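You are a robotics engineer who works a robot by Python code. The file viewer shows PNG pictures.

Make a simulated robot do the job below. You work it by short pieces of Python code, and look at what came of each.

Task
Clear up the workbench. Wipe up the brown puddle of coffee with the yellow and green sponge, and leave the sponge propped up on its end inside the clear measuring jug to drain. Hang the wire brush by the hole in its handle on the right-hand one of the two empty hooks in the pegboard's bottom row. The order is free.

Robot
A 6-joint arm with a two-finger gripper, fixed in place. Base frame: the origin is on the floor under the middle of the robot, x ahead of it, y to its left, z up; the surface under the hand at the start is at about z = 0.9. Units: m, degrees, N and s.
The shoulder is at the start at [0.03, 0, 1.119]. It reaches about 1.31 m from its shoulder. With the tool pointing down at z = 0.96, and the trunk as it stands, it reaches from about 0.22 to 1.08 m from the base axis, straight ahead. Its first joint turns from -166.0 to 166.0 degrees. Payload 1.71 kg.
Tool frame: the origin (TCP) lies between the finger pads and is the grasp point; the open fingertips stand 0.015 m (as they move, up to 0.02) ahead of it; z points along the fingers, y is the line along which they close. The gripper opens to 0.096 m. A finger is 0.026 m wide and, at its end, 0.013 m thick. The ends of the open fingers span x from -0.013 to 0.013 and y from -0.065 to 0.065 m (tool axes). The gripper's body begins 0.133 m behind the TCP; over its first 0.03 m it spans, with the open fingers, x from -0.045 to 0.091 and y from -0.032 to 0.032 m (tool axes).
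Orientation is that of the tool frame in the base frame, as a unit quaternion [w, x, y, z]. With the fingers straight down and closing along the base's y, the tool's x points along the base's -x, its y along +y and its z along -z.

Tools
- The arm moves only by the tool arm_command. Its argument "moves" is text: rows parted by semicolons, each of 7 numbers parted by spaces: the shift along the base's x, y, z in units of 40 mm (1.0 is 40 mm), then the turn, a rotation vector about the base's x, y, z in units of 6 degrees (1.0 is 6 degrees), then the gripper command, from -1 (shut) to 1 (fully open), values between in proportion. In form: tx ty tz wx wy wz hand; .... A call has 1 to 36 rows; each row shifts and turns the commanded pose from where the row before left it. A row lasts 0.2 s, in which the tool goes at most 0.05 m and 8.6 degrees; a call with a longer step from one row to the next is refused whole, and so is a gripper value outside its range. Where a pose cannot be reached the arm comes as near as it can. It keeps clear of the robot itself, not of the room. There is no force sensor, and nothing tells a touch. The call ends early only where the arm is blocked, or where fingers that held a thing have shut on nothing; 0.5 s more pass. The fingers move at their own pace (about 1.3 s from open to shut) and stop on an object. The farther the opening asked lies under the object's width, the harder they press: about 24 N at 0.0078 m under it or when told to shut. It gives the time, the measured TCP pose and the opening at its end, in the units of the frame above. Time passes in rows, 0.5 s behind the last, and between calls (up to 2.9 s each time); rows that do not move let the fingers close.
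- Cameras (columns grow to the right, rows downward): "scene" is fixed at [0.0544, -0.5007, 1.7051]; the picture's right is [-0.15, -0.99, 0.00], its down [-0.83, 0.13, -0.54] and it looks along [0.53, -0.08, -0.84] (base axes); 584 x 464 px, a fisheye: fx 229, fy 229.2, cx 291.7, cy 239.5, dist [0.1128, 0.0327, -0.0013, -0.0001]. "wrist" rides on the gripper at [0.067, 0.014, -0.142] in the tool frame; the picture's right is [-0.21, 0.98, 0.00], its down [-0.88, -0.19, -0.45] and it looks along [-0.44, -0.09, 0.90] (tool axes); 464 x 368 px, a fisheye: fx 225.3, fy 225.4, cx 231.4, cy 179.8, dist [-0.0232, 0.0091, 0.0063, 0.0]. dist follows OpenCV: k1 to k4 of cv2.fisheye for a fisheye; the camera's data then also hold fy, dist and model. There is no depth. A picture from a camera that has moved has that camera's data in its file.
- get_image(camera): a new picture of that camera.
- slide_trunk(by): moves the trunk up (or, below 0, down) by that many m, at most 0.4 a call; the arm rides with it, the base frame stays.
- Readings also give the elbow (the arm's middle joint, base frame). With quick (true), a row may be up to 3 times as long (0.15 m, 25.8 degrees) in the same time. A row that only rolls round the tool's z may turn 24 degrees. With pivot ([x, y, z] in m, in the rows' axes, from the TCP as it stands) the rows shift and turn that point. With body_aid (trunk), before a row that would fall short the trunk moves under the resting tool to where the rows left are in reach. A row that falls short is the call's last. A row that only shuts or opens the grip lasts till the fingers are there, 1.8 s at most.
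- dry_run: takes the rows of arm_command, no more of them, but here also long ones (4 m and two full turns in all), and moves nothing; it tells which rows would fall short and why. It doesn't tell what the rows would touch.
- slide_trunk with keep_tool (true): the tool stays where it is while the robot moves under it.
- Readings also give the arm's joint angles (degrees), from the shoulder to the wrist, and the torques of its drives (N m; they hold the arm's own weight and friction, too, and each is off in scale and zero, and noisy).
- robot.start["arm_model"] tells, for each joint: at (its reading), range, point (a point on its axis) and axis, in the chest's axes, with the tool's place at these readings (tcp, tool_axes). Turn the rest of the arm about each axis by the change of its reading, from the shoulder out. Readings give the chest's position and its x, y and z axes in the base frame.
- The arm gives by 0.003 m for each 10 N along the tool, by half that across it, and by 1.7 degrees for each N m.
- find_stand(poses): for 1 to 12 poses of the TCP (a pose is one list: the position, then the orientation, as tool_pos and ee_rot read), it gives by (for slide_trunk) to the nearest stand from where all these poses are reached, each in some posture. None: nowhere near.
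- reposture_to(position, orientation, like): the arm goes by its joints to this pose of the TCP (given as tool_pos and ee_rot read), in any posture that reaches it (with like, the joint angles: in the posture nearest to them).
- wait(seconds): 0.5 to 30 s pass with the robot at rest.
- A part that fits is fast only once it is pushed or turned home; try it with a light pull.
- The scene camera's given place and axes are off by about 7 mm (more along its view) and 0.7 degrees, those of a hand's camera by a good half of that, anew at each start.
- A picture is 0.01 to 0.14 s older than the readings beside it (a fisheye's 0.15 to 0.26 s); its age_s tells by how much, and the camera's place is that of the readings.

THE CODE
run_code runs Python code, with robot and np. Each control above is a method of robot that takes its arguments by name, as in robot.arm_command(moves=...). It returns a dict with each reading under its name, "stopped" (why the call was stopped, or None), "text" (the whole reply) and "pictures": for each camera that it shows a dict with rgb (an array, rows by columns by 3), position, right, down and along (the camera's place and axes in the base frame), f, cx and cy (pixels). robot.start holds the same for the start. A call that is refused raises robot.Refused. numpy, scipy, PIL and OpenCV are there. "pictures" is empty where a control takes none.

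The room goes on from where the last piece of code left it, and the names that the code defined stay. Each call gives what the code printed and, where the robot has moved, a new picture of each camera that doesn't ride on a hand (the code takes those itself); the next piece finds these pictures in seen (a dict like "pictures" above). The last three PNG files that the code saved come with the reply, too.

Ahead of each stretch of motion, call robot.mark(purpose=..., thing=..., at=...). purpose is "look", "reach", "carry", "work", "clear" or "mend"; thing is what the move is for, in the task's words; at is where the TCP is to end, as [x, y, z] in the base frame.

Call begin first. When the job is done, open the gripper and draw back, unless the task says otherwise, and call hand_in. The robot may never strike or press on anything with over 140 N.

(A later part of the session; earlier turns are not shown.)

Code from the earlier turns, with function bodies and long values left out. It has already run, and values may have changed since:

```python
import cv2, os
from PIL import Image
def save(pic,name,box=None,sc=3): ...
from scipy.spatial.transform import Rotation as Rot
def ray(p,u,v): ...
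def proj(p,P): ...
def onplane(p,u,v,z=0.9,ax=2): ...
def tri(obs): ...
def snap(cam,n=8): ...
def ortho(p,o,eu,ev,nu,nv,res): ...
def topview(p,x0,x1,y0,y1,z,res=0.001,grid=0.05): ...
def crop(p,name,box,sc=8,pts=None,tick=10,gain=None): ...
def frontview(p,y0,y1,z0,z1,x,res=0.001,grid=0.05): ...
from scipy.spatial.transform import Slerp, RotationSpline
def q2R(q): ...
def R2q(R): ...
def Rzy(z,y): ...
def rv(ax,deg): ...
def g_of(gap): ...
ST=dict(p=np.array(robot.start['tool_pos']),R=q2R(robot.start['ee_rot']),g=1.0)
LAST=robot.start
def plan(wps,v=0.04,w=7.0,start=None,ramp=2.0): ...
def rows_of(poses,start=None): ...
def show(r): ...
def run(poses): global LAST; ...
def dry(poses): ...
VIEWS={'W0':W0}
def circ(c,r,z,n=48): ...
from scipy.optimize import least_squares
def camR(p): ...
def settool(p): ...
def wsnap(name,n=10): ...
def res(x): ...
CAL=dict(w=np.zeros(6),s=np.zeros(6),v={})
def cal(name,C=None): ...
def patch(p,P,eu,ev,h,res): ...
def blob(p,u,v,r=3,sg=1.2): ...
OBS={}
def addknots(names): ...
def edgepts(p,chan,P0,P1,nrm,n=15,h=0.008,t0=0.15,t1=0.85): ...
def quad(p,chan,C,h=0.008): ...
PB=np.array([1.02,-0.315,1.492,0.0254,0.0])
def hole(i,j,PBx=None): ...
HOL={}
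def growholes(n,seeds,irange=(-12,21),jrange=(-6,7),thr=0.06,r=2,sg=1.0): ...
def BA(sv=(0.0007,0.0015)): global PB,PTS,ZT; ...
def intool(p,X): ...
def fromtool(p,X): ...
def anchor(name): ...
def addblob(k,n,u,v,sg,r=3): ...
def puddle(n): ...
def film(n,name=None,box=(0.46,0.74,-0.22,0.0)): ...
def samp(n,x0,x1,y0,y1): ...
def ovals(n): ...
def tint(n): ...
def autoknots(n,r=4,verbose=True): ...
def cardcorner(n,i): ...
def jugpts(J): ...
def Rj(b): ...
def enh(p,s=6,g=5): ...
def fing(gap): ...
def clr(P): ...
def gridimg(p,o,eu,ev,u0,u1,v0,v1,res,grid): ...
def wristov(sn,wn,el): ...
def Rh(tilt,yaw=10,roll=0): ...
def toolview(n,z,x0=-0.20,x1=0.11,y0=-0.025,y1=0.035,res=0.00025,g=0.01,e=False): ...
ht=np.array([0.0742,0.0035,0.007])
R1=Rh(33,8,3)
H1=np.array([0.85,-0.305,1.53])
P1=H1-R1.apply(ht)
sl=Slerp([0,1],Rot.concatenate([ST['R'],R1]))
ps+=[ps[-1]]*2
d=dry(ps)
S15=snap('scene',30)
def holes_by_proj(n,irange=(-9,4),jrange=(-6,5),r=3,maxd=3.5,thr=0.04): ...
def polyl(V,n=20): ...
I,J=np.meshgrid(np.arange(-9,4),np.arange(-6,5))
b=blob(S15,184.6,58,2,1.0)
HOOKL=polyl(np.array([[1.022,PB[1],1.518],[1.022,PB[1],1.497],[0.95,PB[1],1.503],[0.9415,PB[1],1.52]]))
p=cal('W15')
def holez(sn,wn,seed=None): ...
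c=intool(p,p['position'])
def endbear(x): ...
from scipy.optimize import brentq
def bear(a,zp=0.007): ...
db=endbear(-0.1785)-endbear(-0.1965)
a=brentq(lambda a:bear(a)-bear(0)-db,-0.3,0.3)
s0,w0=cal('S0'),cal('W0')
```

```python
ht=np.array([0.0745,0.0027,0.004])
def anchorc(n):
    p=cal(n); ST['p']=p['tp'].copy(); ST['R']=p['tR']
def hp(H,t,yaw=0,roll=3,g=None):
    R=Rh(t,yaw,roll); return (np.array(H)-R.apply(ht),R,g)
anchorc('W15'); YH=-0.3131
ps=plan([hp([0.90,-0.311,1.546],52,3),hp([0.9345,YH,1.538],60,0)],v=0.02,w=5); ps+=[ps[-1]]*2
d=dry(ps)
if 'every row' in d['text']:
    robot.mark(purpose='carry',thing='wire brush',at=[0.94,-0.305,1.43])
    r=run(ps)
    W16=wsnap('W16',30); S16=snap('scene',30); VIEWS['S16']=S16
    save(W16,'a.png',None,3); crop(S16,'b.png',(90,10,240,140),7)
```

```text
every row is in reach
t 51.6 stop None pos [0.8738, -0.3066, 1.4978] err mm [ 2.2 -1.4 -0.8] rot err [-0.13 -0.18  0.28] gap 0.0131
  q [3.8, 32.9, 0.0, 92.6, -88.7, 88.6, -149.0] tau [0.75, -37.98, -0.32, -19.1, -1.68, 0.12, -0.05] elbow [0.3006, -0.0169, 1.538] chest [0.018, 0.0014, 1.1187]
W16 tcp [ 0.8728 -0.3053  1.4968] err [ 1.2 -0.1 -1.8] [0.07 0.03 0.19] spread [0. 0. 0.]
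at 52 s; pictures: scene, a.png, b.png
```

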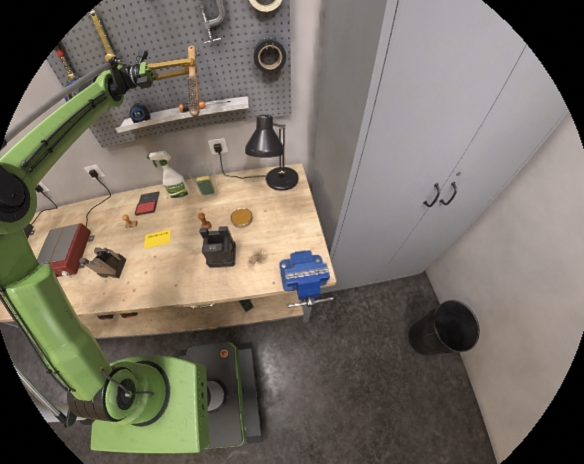

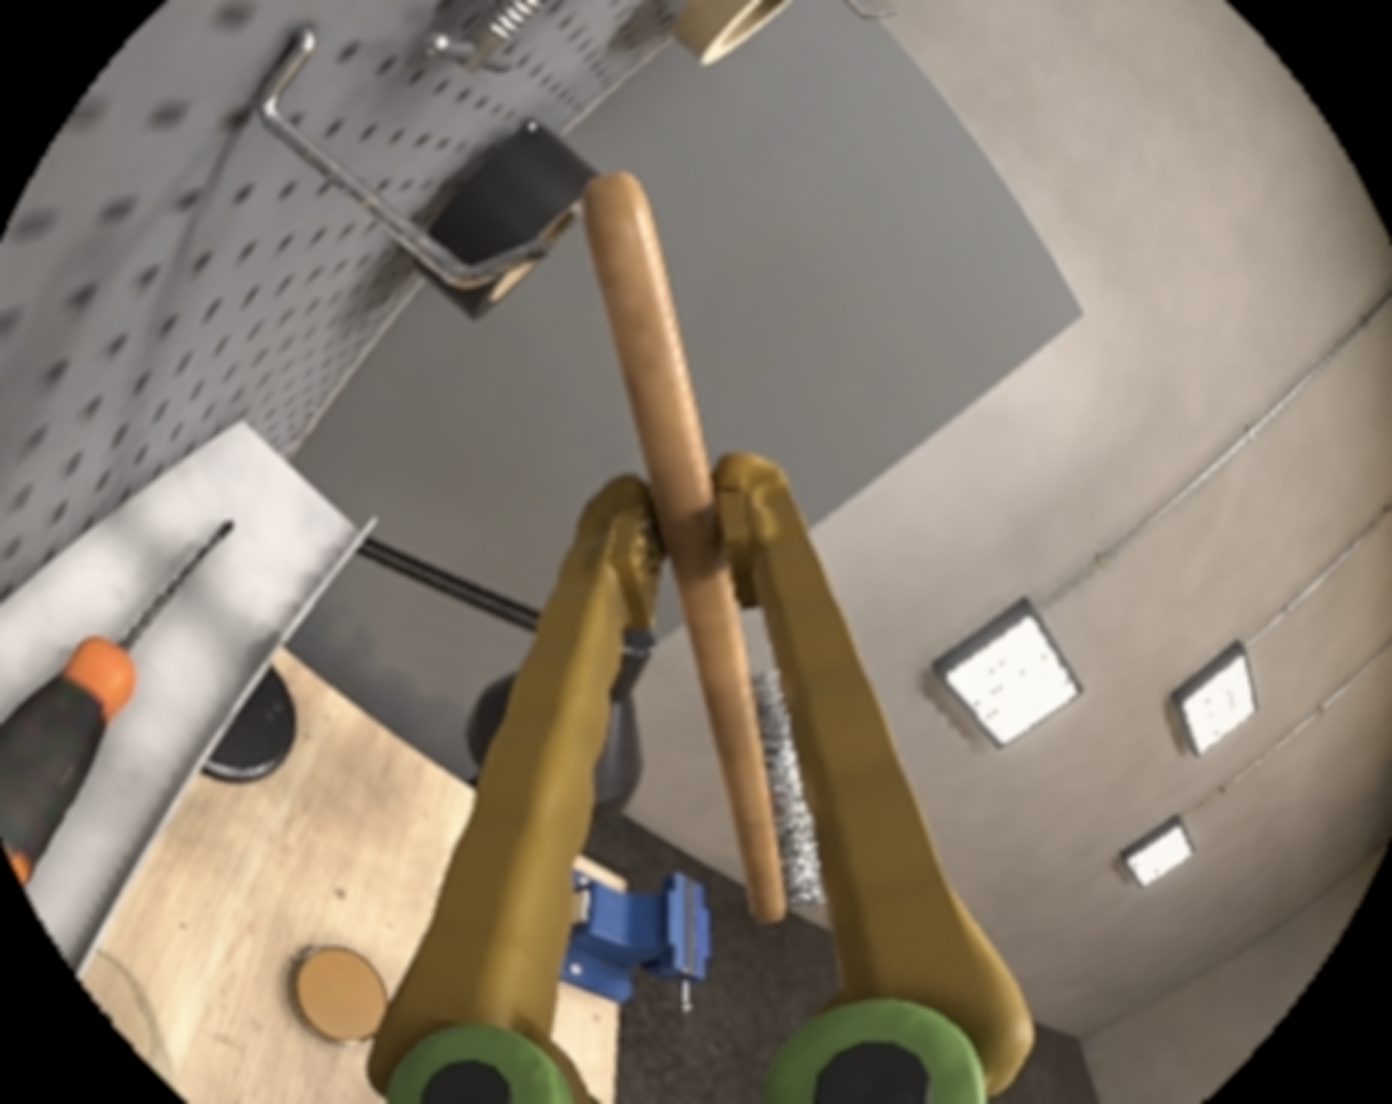

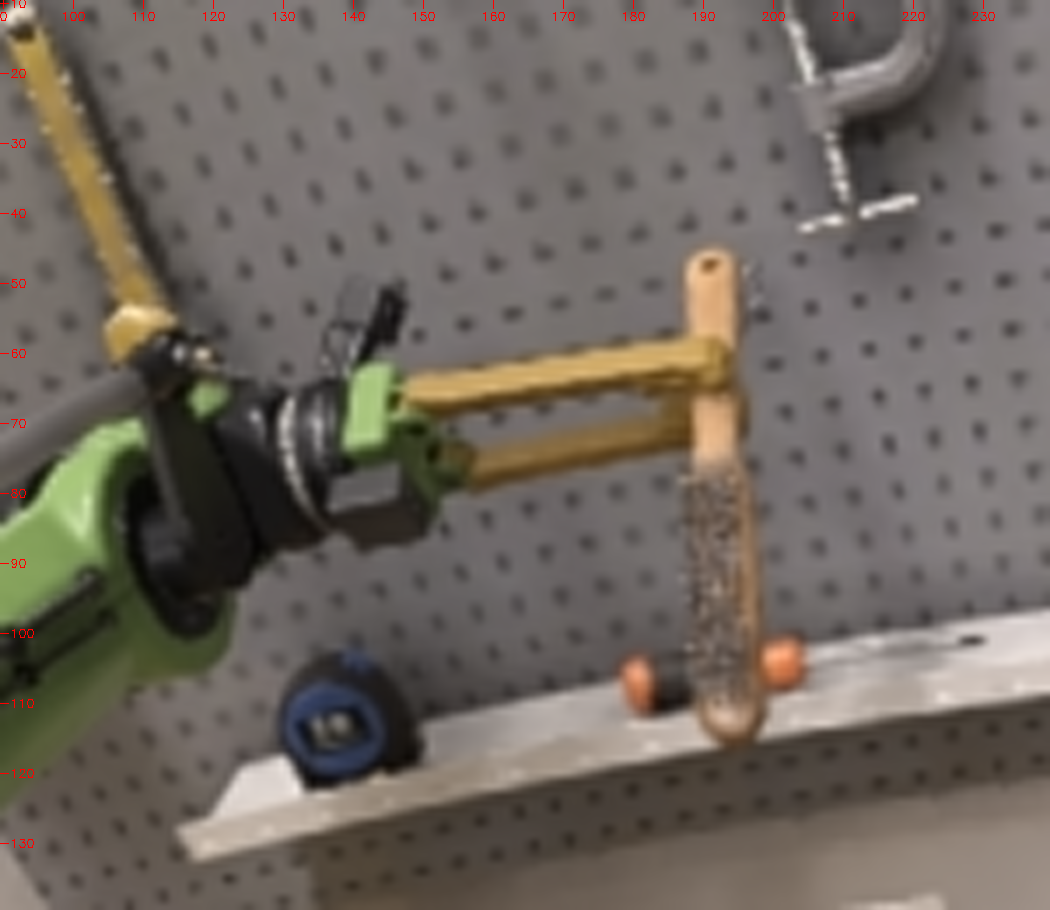

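```python
W16=wsnap('W16',30); S16=snap('scene',40); VIEWS['S16']=S16
holes_by_proj('W16'); autoknots('W16'); BA(sv=(0.0012,0.002))
p=cal('W16'); holez('S15','W15'); holez('S16','W16')
print('hole world',fromtool(p,ht))
def sideview(n,y=None,x0=0.91,x1=0.985,z0=1.49,z1=1.555,res=0.000075,e=False,mark=True):
    p=cal(n); y=YH if y is None else y
    a=gridimg(enh(p,10,2) if e else p,[0,y,0],[-1,0,0],[0,0,-1],-x1,-x0,-z1,-z0,res,0.005)
    px=lambda X:(int(round((x1-X[0])/res)),int(round((z1-X[2])/res)))
    if mark:
        for s in(-1,1): cv2.line(a,px(fromtool(p,ht+[s*0.004,-0.0065,0])),px(fromtool(p,ht+[s*0.004,0.0065,0])),(0,255,0),1)
        for i in range(len(HK)-1): cv2.line(a,px(HK[i]),px(HK[i+1]),(255,0,255),1)
    return a
HK=np.array([[1.022,YH,1.4972],[0.9505,YH,1.5032],[0.942,YH,1.5205]])
Image.fromarray(sideview('W16')).save('a.png')
def toolcam(sn,wn):
    s=dict(cal(sn)); w=cal(wn); Ri=w['tR'].inv()
    s.update(position=intool(w,s['position']),right=Ri.apply(s['right']),down=Ri.apply(s['down']),along=Ri.apply(s['along'])); return s
t15,t16=toolcam('S15','W15'),toolcam('S16','W16')
print('box corner',tri([(t15,132,102.5),(t16,136.5,83)]),tri([(t15,142.5,101.5),(t16,147,81)]))
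Image.fromarray(np.hstack([gridimg(t,[0,0.008,0],[0,0,1],[-1,0,0],-0.03,0.04,-0.10,0.02,0.00015,0.005) for t in(t15,t16)])).save('b.png')
Image.fromarray(np.vstack([toolview('W15',0.007),toolview('W16',0.007)])).save('c.png')
```

```text
W16 tcp [ 0.8728 -0.3053  1.4968] err [ 1.2 -0.1 -1.8] [0.07 0.03 0.19] spread [0. 0. 0.]
W16 48 mean [-0.42512729 -0.56454574] sd [0.38137878 0.48595515]
W16 [('k1', [-0.9, 0.4]), ('k7', [-1.1, 0.5])]
wrist [ 3.1 -0.4 -0.3] [0.1  0.21 0.01] sd [1.  0.7 1. ] [0.07 0.06 0.08]
scene [-1.7  5.4 -5.1] [ 0.17 -0.2   0.77]
ZT 0.9014 0.001 PB [ 1.02482 -0.31301  1.4929   0.02539  0.00244] [1.08e-03 1.13e-03 9.60e-04 4.00e-05 1.77e-03]
  W0 [ 0.2 -0.4  0.2] [ 0.01 -0.04  0.09]
  W1 [ 0.7  1.4 -1.6] [ 0.02 -0.06  0.01]
  W12 [ 0.4 -0.4 -1.3] [ 0.01 -0.21 -0.3 ]
  W13 [-0.9  0.9  1.9] [ 0.04  0.14 -0.01]
  W14 [-0.2 -1.4 -1. ] [ 0.03 -0.11 -0.  ]
  W15 [ 0.3 -0.1  0.5] [-0.05 -0.01 -0.01]
  W16 [-0.9  0.8  0.2] [-0.24  0.05 -0.03]
  W4 [-0.2  0.8 -1.2] [-0.06 -0.05 -0.06]
  W5 [ 1.2 -0.1  2. ] [0.04 0.02 0.1 ]
  W6 [ 2.9 -1.7  0.3] [-0.01 -0.    0.07]
  W7 [-1.9 -0.9 -0.2] [-0.01  0.04 -0.02]
  W8 [-0.8  0.7  0.3] [-0.05  0.08  0.03]
{'S0': 0.17, 'W0': 0.13, 'W1': 0.13, 'W4': 0.08, 'W5': 0.06, 'W6': 0.28, 'W7': 0.05, 'W8': 0.06, 'W15': 0.06, 'W16': 0.14, 'W12': 0.19, 'W13': 0.2, 'W14': 0.13, 'hS2': 0.13, 'hW0': 0.16, 'hW15': 0.25, 'hW16': 0.32}
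scene hole px [1.8498e+02 5.8170e+01 1.7000e-01] [[0.074, 0.0025, 0.0048], [0.0728, 0.006, 0.0052], [0.0717, 0.009, 0.0056]]
scene hole px [1.9102e+02 4.7410e+01 2.0000e-02] [[0.0788, 0.0025, 0.0031], [0.0748, 0.006, 0.0044], [0.0714, 0.009, 0.0055]]
hole world [ 0.93489989 -0.31210347  1.53631199]
box corner (array([-0.03899512,  0.00916671, -0.16808816]), [array([-0.25,  0.14]), array([ 0.26, -0.09])]) (array([-0.04006267,  0.00929474, -0.13395996]), [array([ 0.36, -0.19]), array([-0.37,  0.13])])
at 52 s; pictures: a.png, b.png, c.png
```

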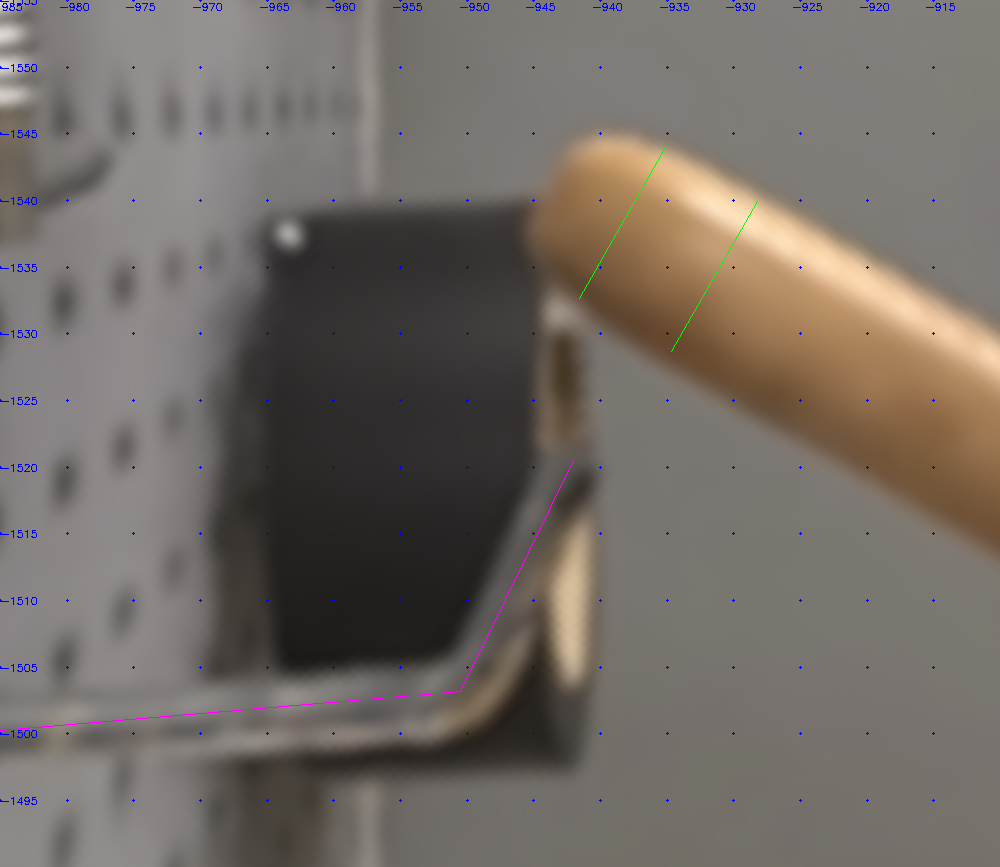

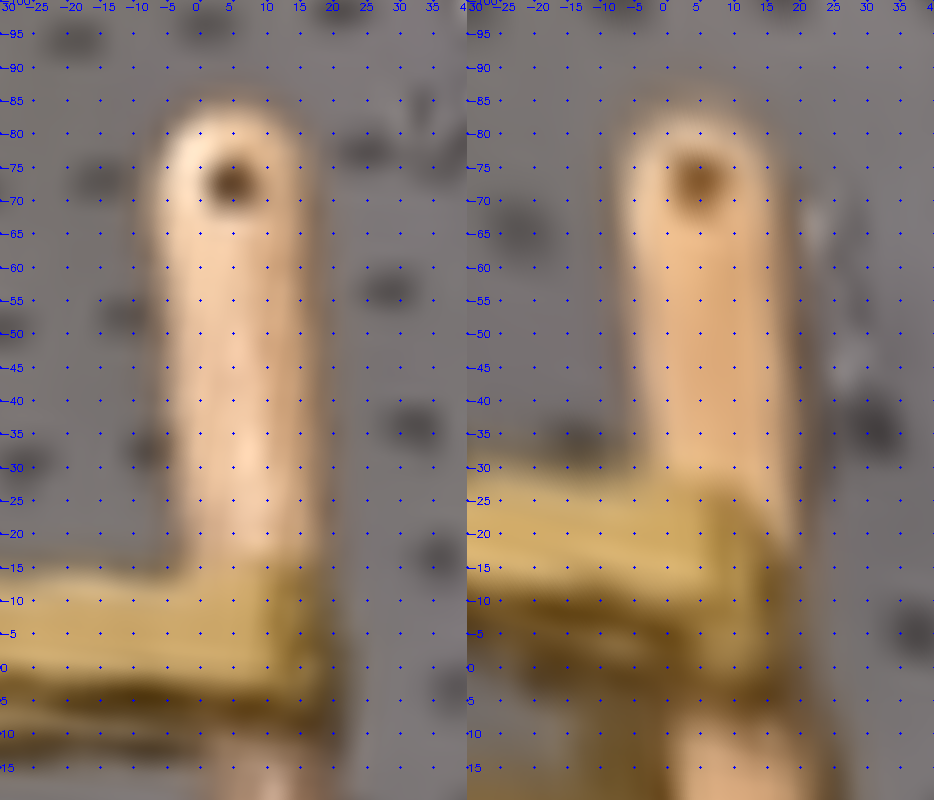

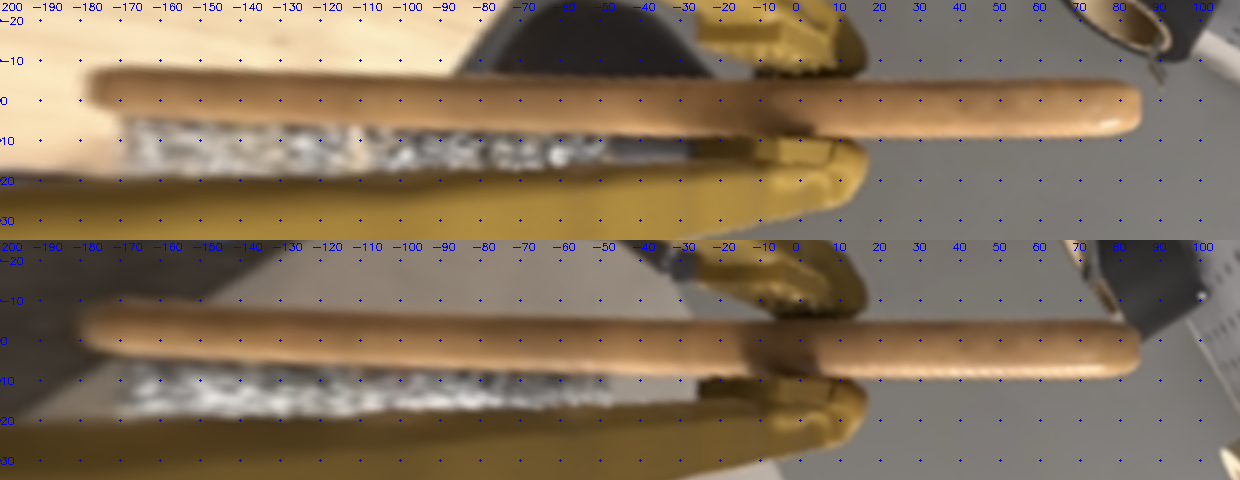

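```python
ht=np.array([0.0743,0.0026,0.0046]); YH=-0.3132
HK=np.array([[1.022,YH,1.497],[0.9499,YH,1.5029],[0.9414,YH,1.5205]])
B=HK[1]; e1=(HK[2]-B)/np.linalg.norm(HK[2]-B); e2=(HK[0]-B)/np.linalg.norm(HK[0]-B)
def pnp(n):
    CAL['v'][n]=np.zeros(6)
    for it in range(2):
        holes_by_proj(n,maxd=3.5 if it==0 else 1.2)
        p=cal(n); ij=np.array(list(HOL[n])); X=hole(ij[:,0],ij[:,1]); uv=np.array(list(HOL[n].values())); sg=np.full(len(X),0.45)
        for k in('k1','k7'):
            b=blob(p,*proj(p,PTS[k]),3,1.0)
            if b and 0.04<b[2]<0.2:
                w=p['rgb'][int(b[1])-4:int(b[1])+5,int(b[0])-4:int(b[0])+5]
                if (w[...,2]/(w[...,0]+1)).min()>0.6 and (w[...,2]/(w[...,0]+1)).max()<0.95: X=np.vstack([X,PTS[k]]); uv=np.vstack([uv,b[:2]]); sg=np.r_[sg,0.25]
        def f(e):
            q=cal(n,dict(w=CAL['w'],s=CAL['s'],v={n:e})); return np.r_[((proj(q,X)-uv)/sg[:,None]).ravel(),e[:3]/0.0015,e[3:]/0.003]
        CAL['v'][n]=least_squares(f,CAL['v'][n],x_scale=0.001,loss='soft_l1').x
    e=CAL['v'][n]; print(n,'corr',np.round(e[:3]*1e3,1),np.round(np.degrees(e[3:]),2))
def check(i,prev):
    wn,sn='W%d'%i,'S%d'%i
    wsnap(wn,24); VIEWS[sn]=snap('scene',24); pnp(wn); p=cal(wn); H=fromtool(p,ht); m=p['tR'].as_matrix()
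    print('hole',np.round(H,4),'rel bend mm',np.round((H-B)*1e3,1),'tilt',round(np.degrees(np.arctan2(m[2,1],-m[0,1])),1))
    try: holez(sn,wn)
    except Exception as ex: print('no scene blob')
    Image.fromarray(sideview(wn,x0=0.915,x1=0.99,z0=1.48,z1=1.545)).save('a.png')
    a=gridimg(toolcam(sn,wn),[0,0.008,0],[0,0,1],[-1,0,0],-0.03,0.04,-0.10,0.02,0.00015,0.005); b=crop(VIEWS[sn],None,(100,30,225,130),8)
    Image.fromarray(np.hstack([a[:800],b[:800]])).save('b.png')
    Image.fromarray(np.vstack([toolview('W%d'%prev,0.007),toolview(wn,0.007)])).save('c.png')
anchorc('W16')
ps=plan([hp(HK[2]+e1*0.0072,62)],v=0.005,w=3); ps+=[ps[-1]]
r=run(ps); check(17,16)
```

```text
t 52.6 stop None pos [0.8759, -0.3059, 1.4908] err mm [ 1.7 -1.2  0.8] rot err [-0.26 -0.24 -0.32] gap 0.0131
  q [3.7, 33.6, 0.0, 93.1, -88.7, 89.1, -150.9] tau [0.06, -38.75, -0.68, -18.6, -1.61, 0.13, -0.08] elbow [0.3031, -0.0181, 1.534] chest [0.018, 0.0014, 1.1187]
W17 tcp [ 0.8758 -0.3063  1.4902] err [ 1.7 -1.6  0.2] [-0.09  0.08 -0.19] spread [0. 0. 0.]
W17 45 mean [-0.03139101 -0.13940128] sd [0.45317837 0.38629368]
W17 45 mean [-0.00438566  0.01676336] sd [0.21124538 0.28493788]
W17 corr [-0.9  1.9  0.5] [-0.06 -0.07 -0.04]
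hole [ 0.939  -0.3131  1.5277] rel bend mm [-10.9   0.1  24.8] tilt 62.0
scene hole px [1.9185e+02 4.9590e+01 8.0000e-02] [[0.0796, 0.0025, 0.0024], [0.0754, 0.006, 0.0038], [0.0717, 0.009, 0.005]]
at 53 s; pictures: scene, a.png, b.png, c.png
```

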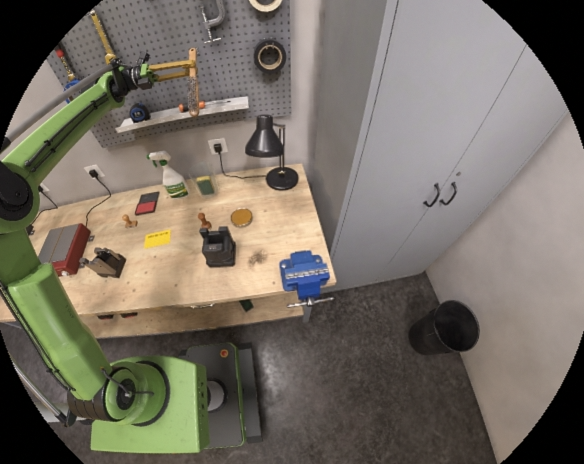

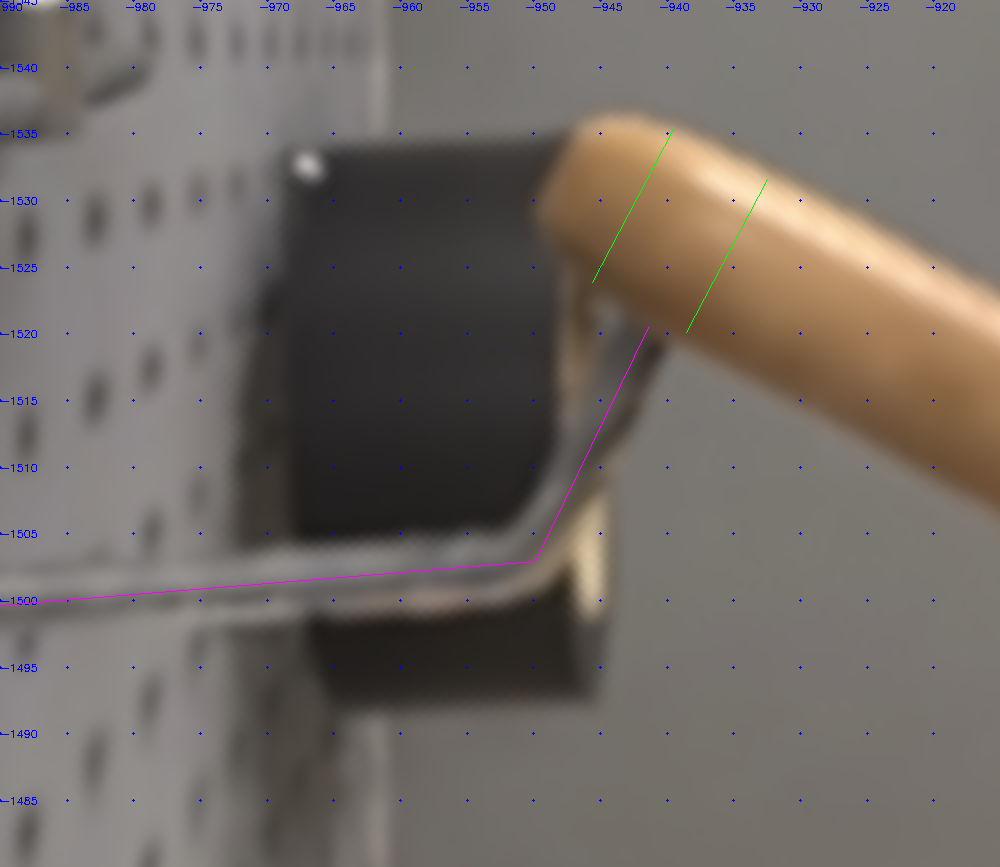

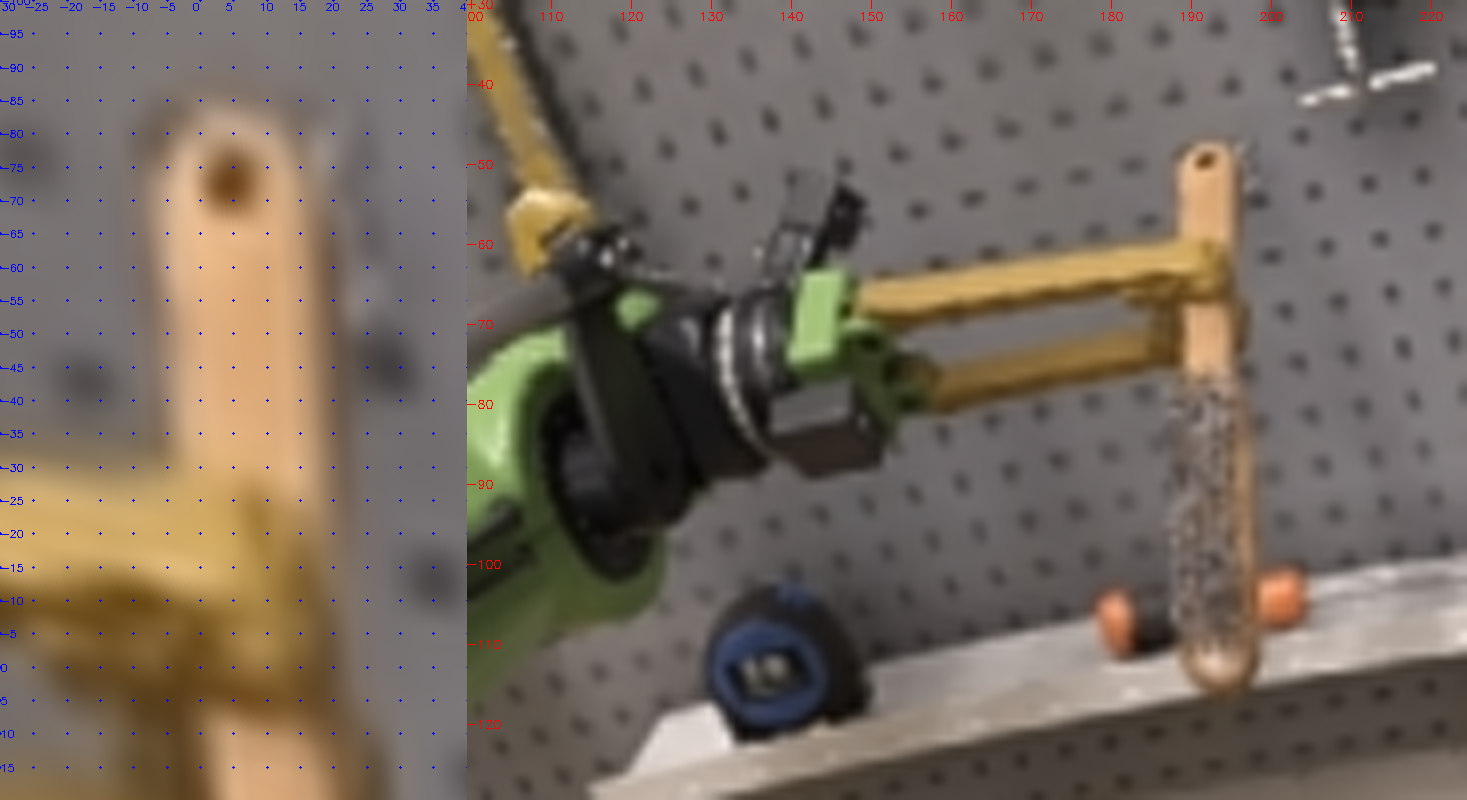

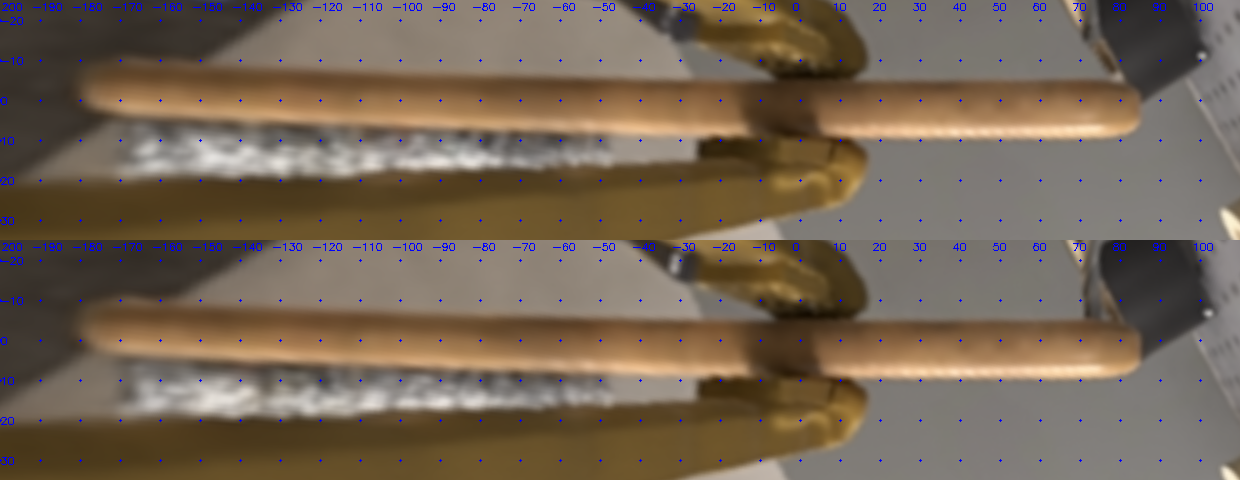

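```python
HK=np.array([[1.022,YH,1.497],[0.9503,YH,1.5028],[0.9418,YH,1.5205]])
B=HK[1]; e1=(HK[2]-B)/np.linalg.norm(HK[2]-B); e2=(HK[0]-B)/np.linalg.norm(HK[0]-B)
anchorc('W17')
ps=plan([hp(B+e1*0.0095,62)],v=0.004,w=3,ramp=1.5); ps+=[ps[-1]]
r=run(ps); check(18,17)
```

```text
t 54.1 stop None pos [0.8843, -0.3058, 1.4744] err mm [ 2.2 -1.1  0.1] rot err [-0.33 -0.24 -0.01] gap 0.0135
  q [3.7, 34.8, 0.0, 94.3, -88.8, 89.0, -150.8] tau [2.44, -40.75, -0.29, -16.57, -0.56, 1.52, -0.15] elbow [0.3167, -0.0164, 1.5283] chest [0.0183, 0.0015, 1.1187]
W18 tcp [ 0.8834 -0.3059  1.4761] err [ 1.3 -1.2  1.7] [-0.23  0.04 -0.05] spread [0. 0. 0.]
W18 37 mean [ 0.75877067 -0.89593439] sd [0.41275496 0.4012826 ]
W18 37 mean [-0.00957591  0.01663392] sd [0.22881565 0.2845516 ]
W18 corr [-0.5  1.8 -1. ] [-0.05 -0.11 -0.06]
hole [ 0.9469 -0.3125  1.5122] rel bend mm [-3.4  0.7  9.4] tilt 61.9
scene hole px [1.931e+02 5.361e+01 3.000e-02] [[0.0806, 0.0025, 0.0019], [0.0764, 0.006, 0.0033], [0.0729, 0.009, 0.0044]]
at 54 s; pictures: scene, a.png, b.png, c.png
```

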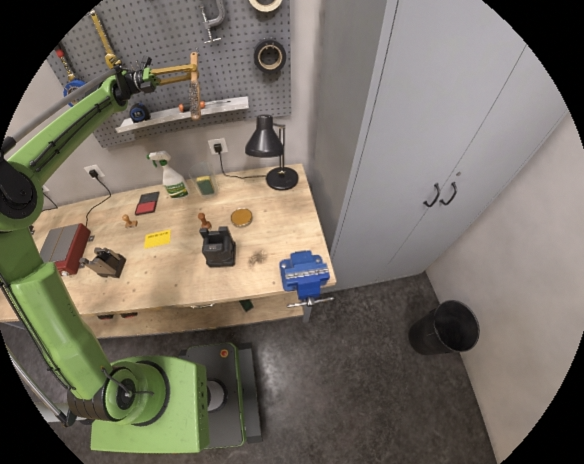

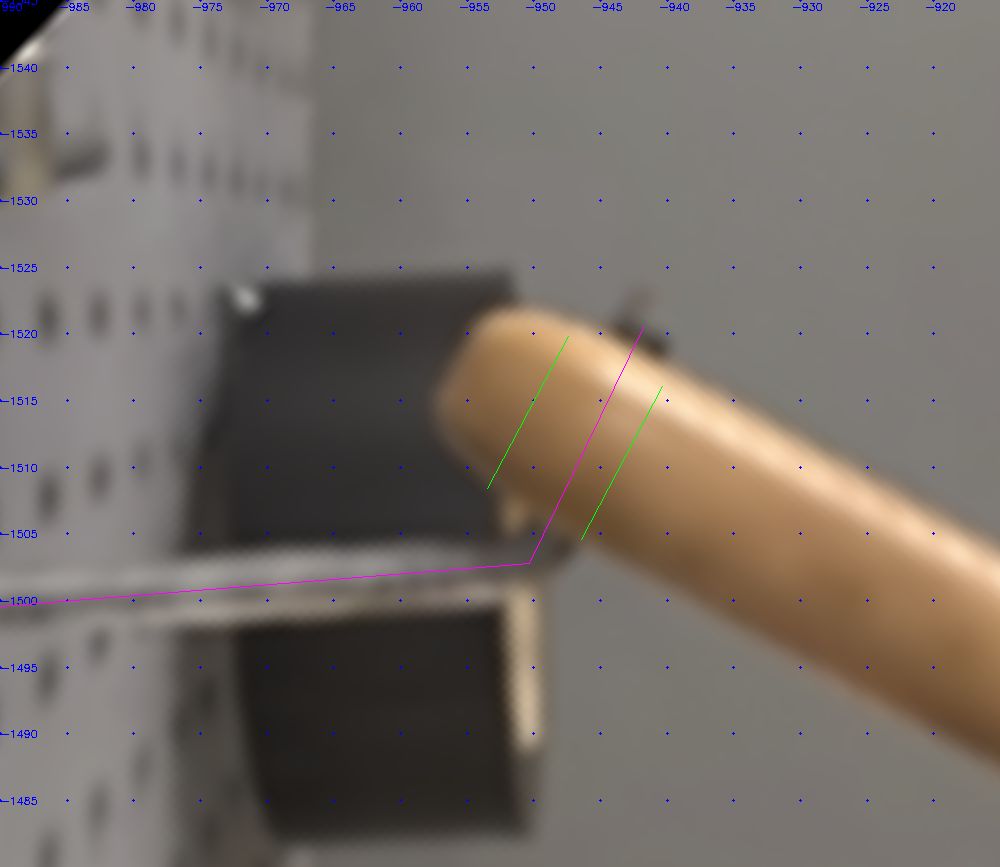

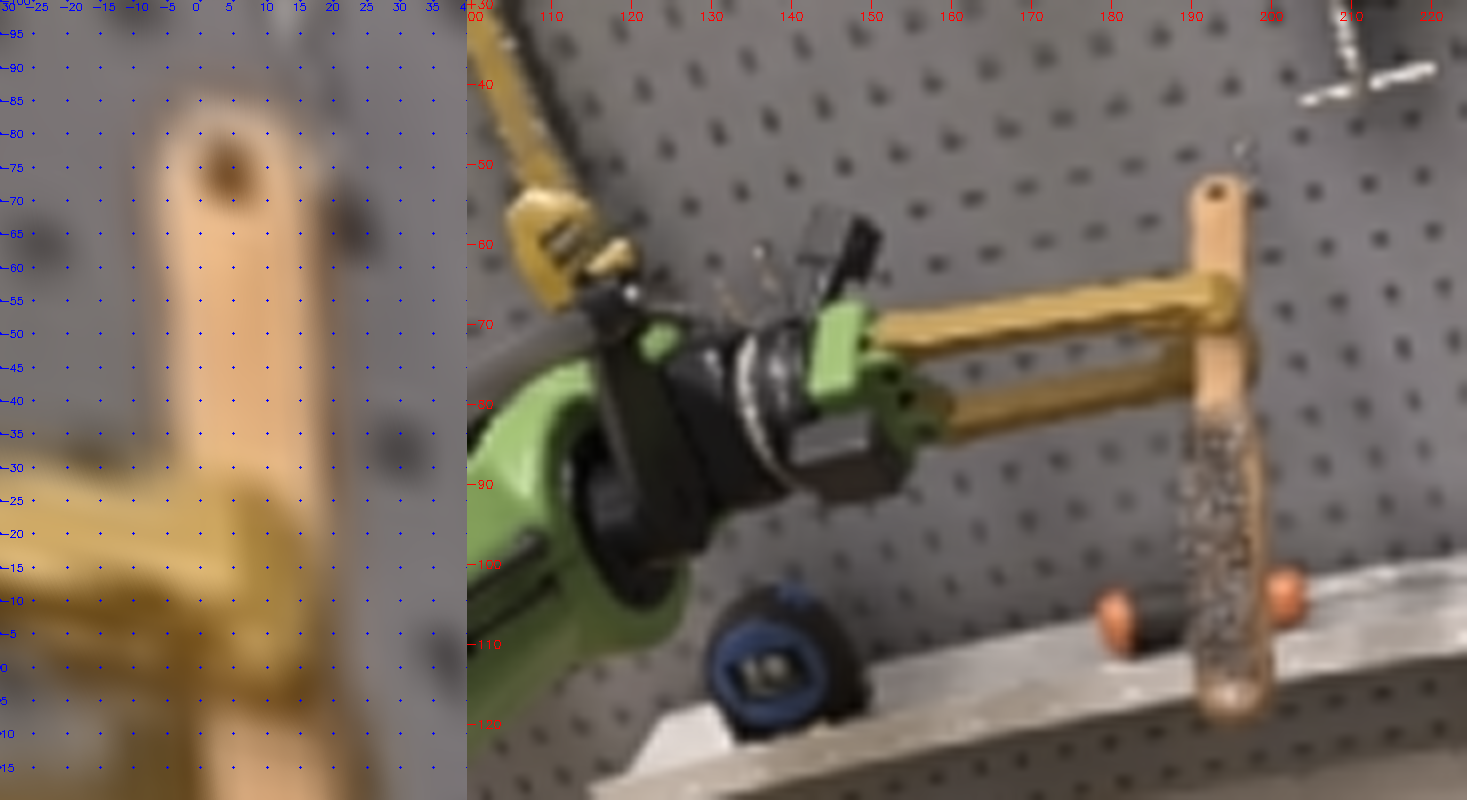

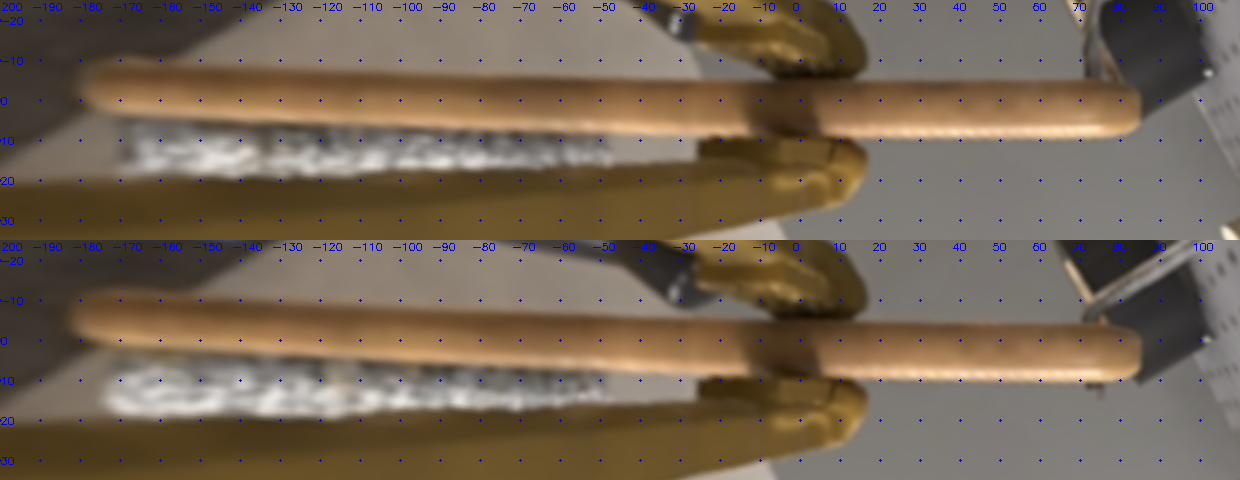

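```python
ht=np.array([0.0720,0.0028,0.0048])
def bendpose(th,T=0.012,r=0.0024):
    a=np.radians(64.5-th); b=np.radians(th-4.7)
    s=((T/2)*(np.tan(a)-np.tan(b))+r/np.cos(a)-r/np.cos(b))/(np.tan(a)+np.tan(b))
    top=(T/2-s)*np.tan(a)+r/np.cos(a); w0=-(top-r)/2
    t=np.radians(th); u=np.array([-np.cos(t),0,np.sin(t)]); w=np.array([np.sin(t),0,np.cos(t)])
    return B-s*u-w0*w
def force(th):
    t=LAST['joint torques']; F=np.array([(t[5]-0.1)/0.252,(t[4]+1.6)/0.252]); a=np.radians(th)
    print('F xz',np.round(F,1),'along hole (out)',round(F@[-np.cos(a),np.sin(a)],1),'along handle (to end)',round(F@[np.sin(a),np.cos(a)],1),'Fy~',round((t[0]-0.5-F[0]*0.313)/0.93,1))
force(62)
for th in (58,54,50,45,40,35,30,25,20,15): print(th,np.round((bendpose(th)-B)*1e3,1))
OFF=1.3  # the brush's own tilt is this much less than the hand's
anchorc('W18')
ps=[(*hp(bendpose(th),th+OFF)[:2],-1.0) for th in (58,55,52,49,46,46)]
r=run(ps); force(46); check(19,18)
```

```text
F xz [5.6 4.1] along hole (out) 1.0 along handle (to end) 6.9 Fy~ 0.2
58 [-2.7  0.   5.6]
54 [-2.2  0.   4.9]
50 [-1.7  0.   4.2]
45 [-0.9  0.   3.3]
40 [-0.   0.   2.4]
35 [1.  0.  1.6]
30 [2.1 0.  0.9]
25 [3.2 0.  0.4]
20 [ 4.3  0.  -0.1]
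15 [ 5.4  0.  -0.4]
t 55.4 stop None pos [0.8999, -0.3055, 1.4562] err mm [ 1.4 -0.9  0.6] rot err [ 0.13 -0.1   0.44] gap 0.0135
  q [3.7, 36.5, 0.0, 95.0, -87.8, 88.0, -136.4] tau [2.37, -39.54, -0.29, -14.18, 0.91, 1.66, -0.33] elbow [0.3256, -0.0186, 1.5195] chest [0.0179, 0.0017, 1.1187]
F xz [ 6.2 10. ] along hole (out) 2.9 along handle (to end) 11.4 Fy~ -0.1
W19 tcp [ 0.8991 -0.3053  1.4568] err [ 0.6 -0.7  1.2] [0.27 0.14 0.45] spread [0. 0. 0.]
W19 20 mean [ 0.36744705 -1.89203099] sd [0.55994991 0.37171887]
W19 37 mean [ 0.02724523 -0.15243956] sd [0.20255898 0.35209058]
W19 corr [-1.   0.7 -1.2] [-0.06  0.49  0.01]
hole [ 0.9495 -0.3129  1.5056] rel bend mm [-0.8  0.3  2.8] tilt 47.9
scene hole px [1.9415e+02 5.4610e+01 7.0000e-02] [[0.0798, 0.0025, 0.0036], [0.0774, 0.006, 0.0046], [0.0752, 0.009, 0.0054]]
at 55 s; pictures: scene, a.png, b.png, c.png
```

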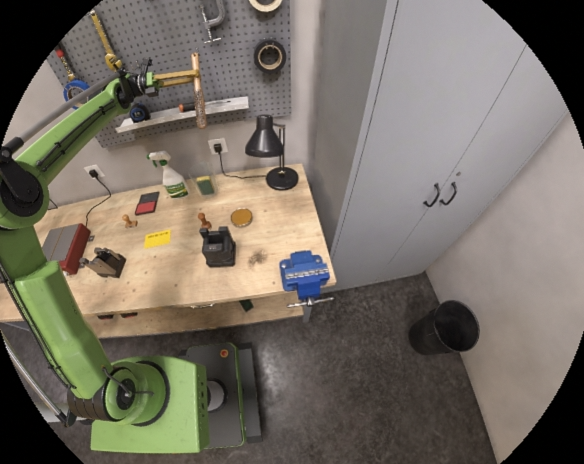

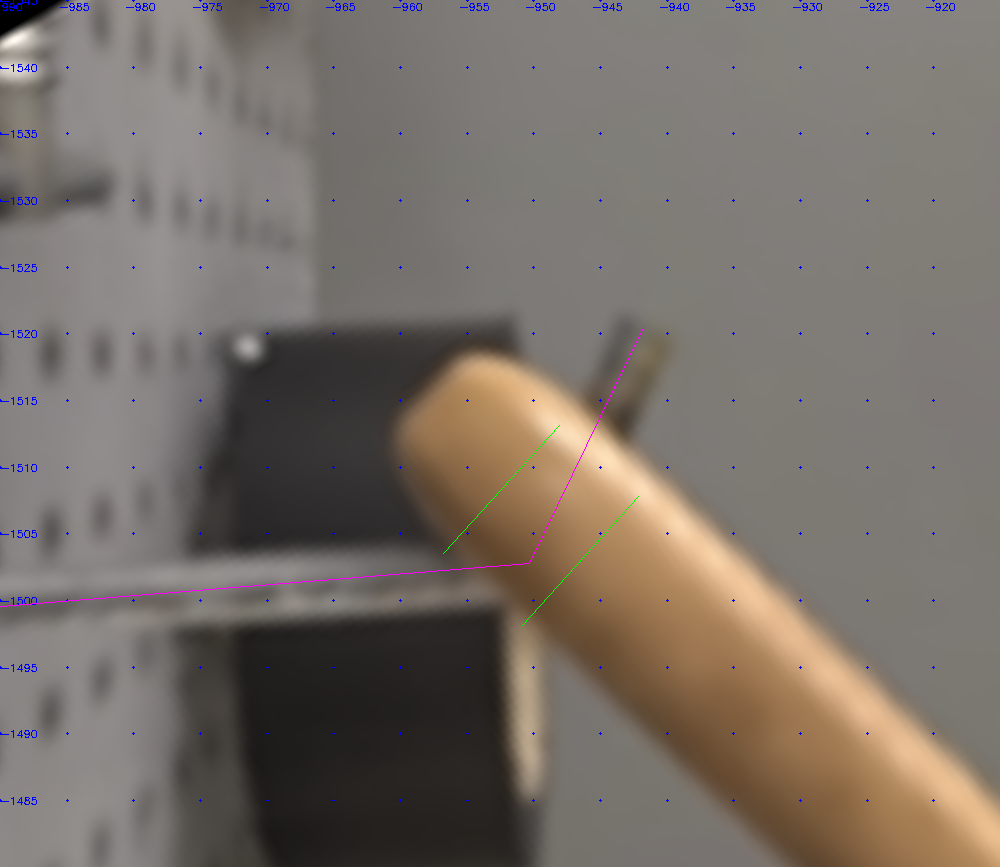

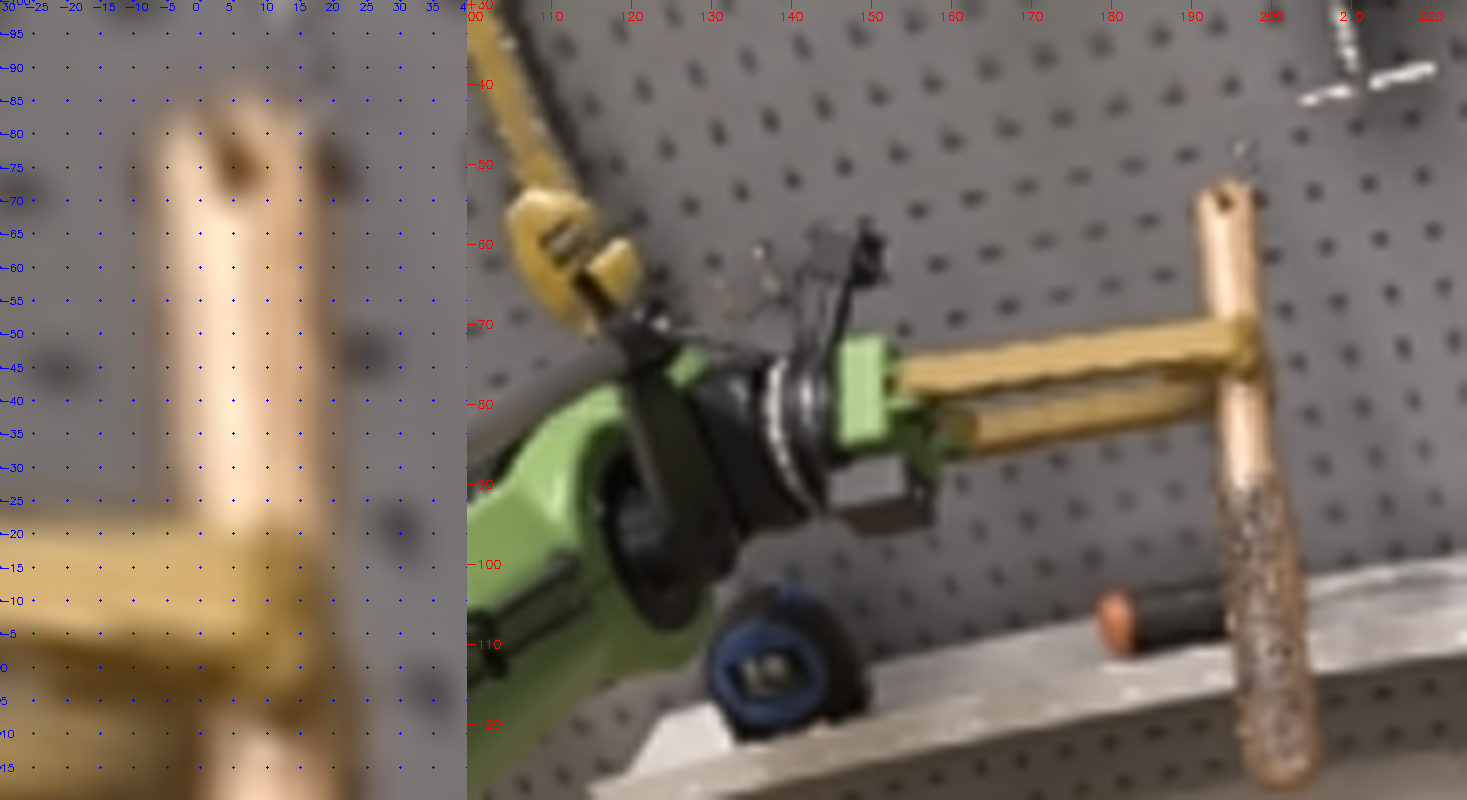

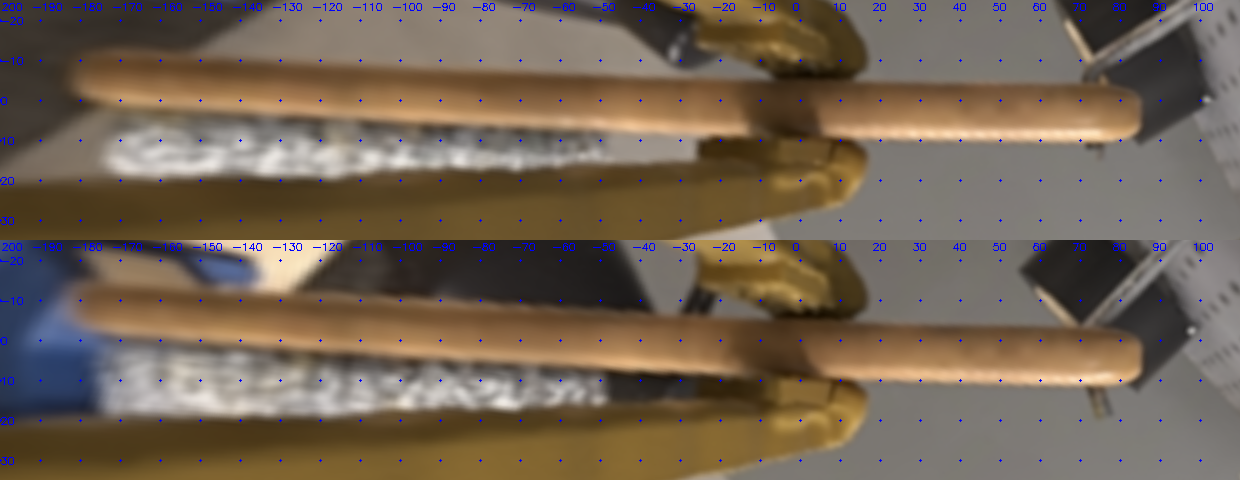

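```python
def anchorf(n):
    p=cal(n); t=LAST['joint torques']; F=np.array([(t[5]-0.1)/0.252,0,(t[4]+1.6)/0.252]); ST['p']=p['tp']-F*0.00015
def wdir(th): return np.array([np.sin(np.radians(th)),0,np.cos(np.radians(th))])
anchorf('W19')
ps=[(*hp(bendpose(th)+0.0003*wdir(th),th+OFF)[:2],-1.0) for th in (44,41,38,35,33,33)]
r=run(ps); force(33); check(20,19)
```

```text
t 56.7 stop None pos [0.9147, -0.3058, 1.4453] err mm [ 0.9 -1.2  1.7] rot err [0.32 0.21 0.05] gap 0.0135
  q [3.6, 38.4, 0.0, 94.8, -87.2, 88.0, -123.7] tau [0.91, -40.66, -0.47, -18.36, -1.56, -0.02, -0.1] elbow [0.3405, -0.0174, 1.5106] chest [0.018, 0.0015, 1.1186]
F xz [-0.5  0.2] along hole (out) 0.5 along handle (to end) -0.1 Fy~ 0.6
W20 tcp [ 0.9135 -0.3054  1.4453] err [-0.3 -0.7  1.7] [0.4  0.35 0.02] spread [0. 0. 0.]
W20 17 mean [-0.16165311 -2.01583634] sd [0.95499796 0.38693926]
W20 32 mean [-0.21708272 -0.16532636] sd [0.33137933 0.41377586]
W20 corr [-1.6  0.4 -0.5] [-0.26  1.18  0.1 ]
hole [ 0.9516 -0.3137  1.5044] rel bend mm [ 1.3 -0.5  1.6] tilt 35.8
scene hole px [1.942e+02 5.525e+01 1.100e-01] [[0.0774, 0.0025, 0.0027], [0.0759, 0.006, 0.0036], [0.0747, 0.009, 0.0043]]
at 57 s; pictures: scene, a.png, b.png, c.png
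```

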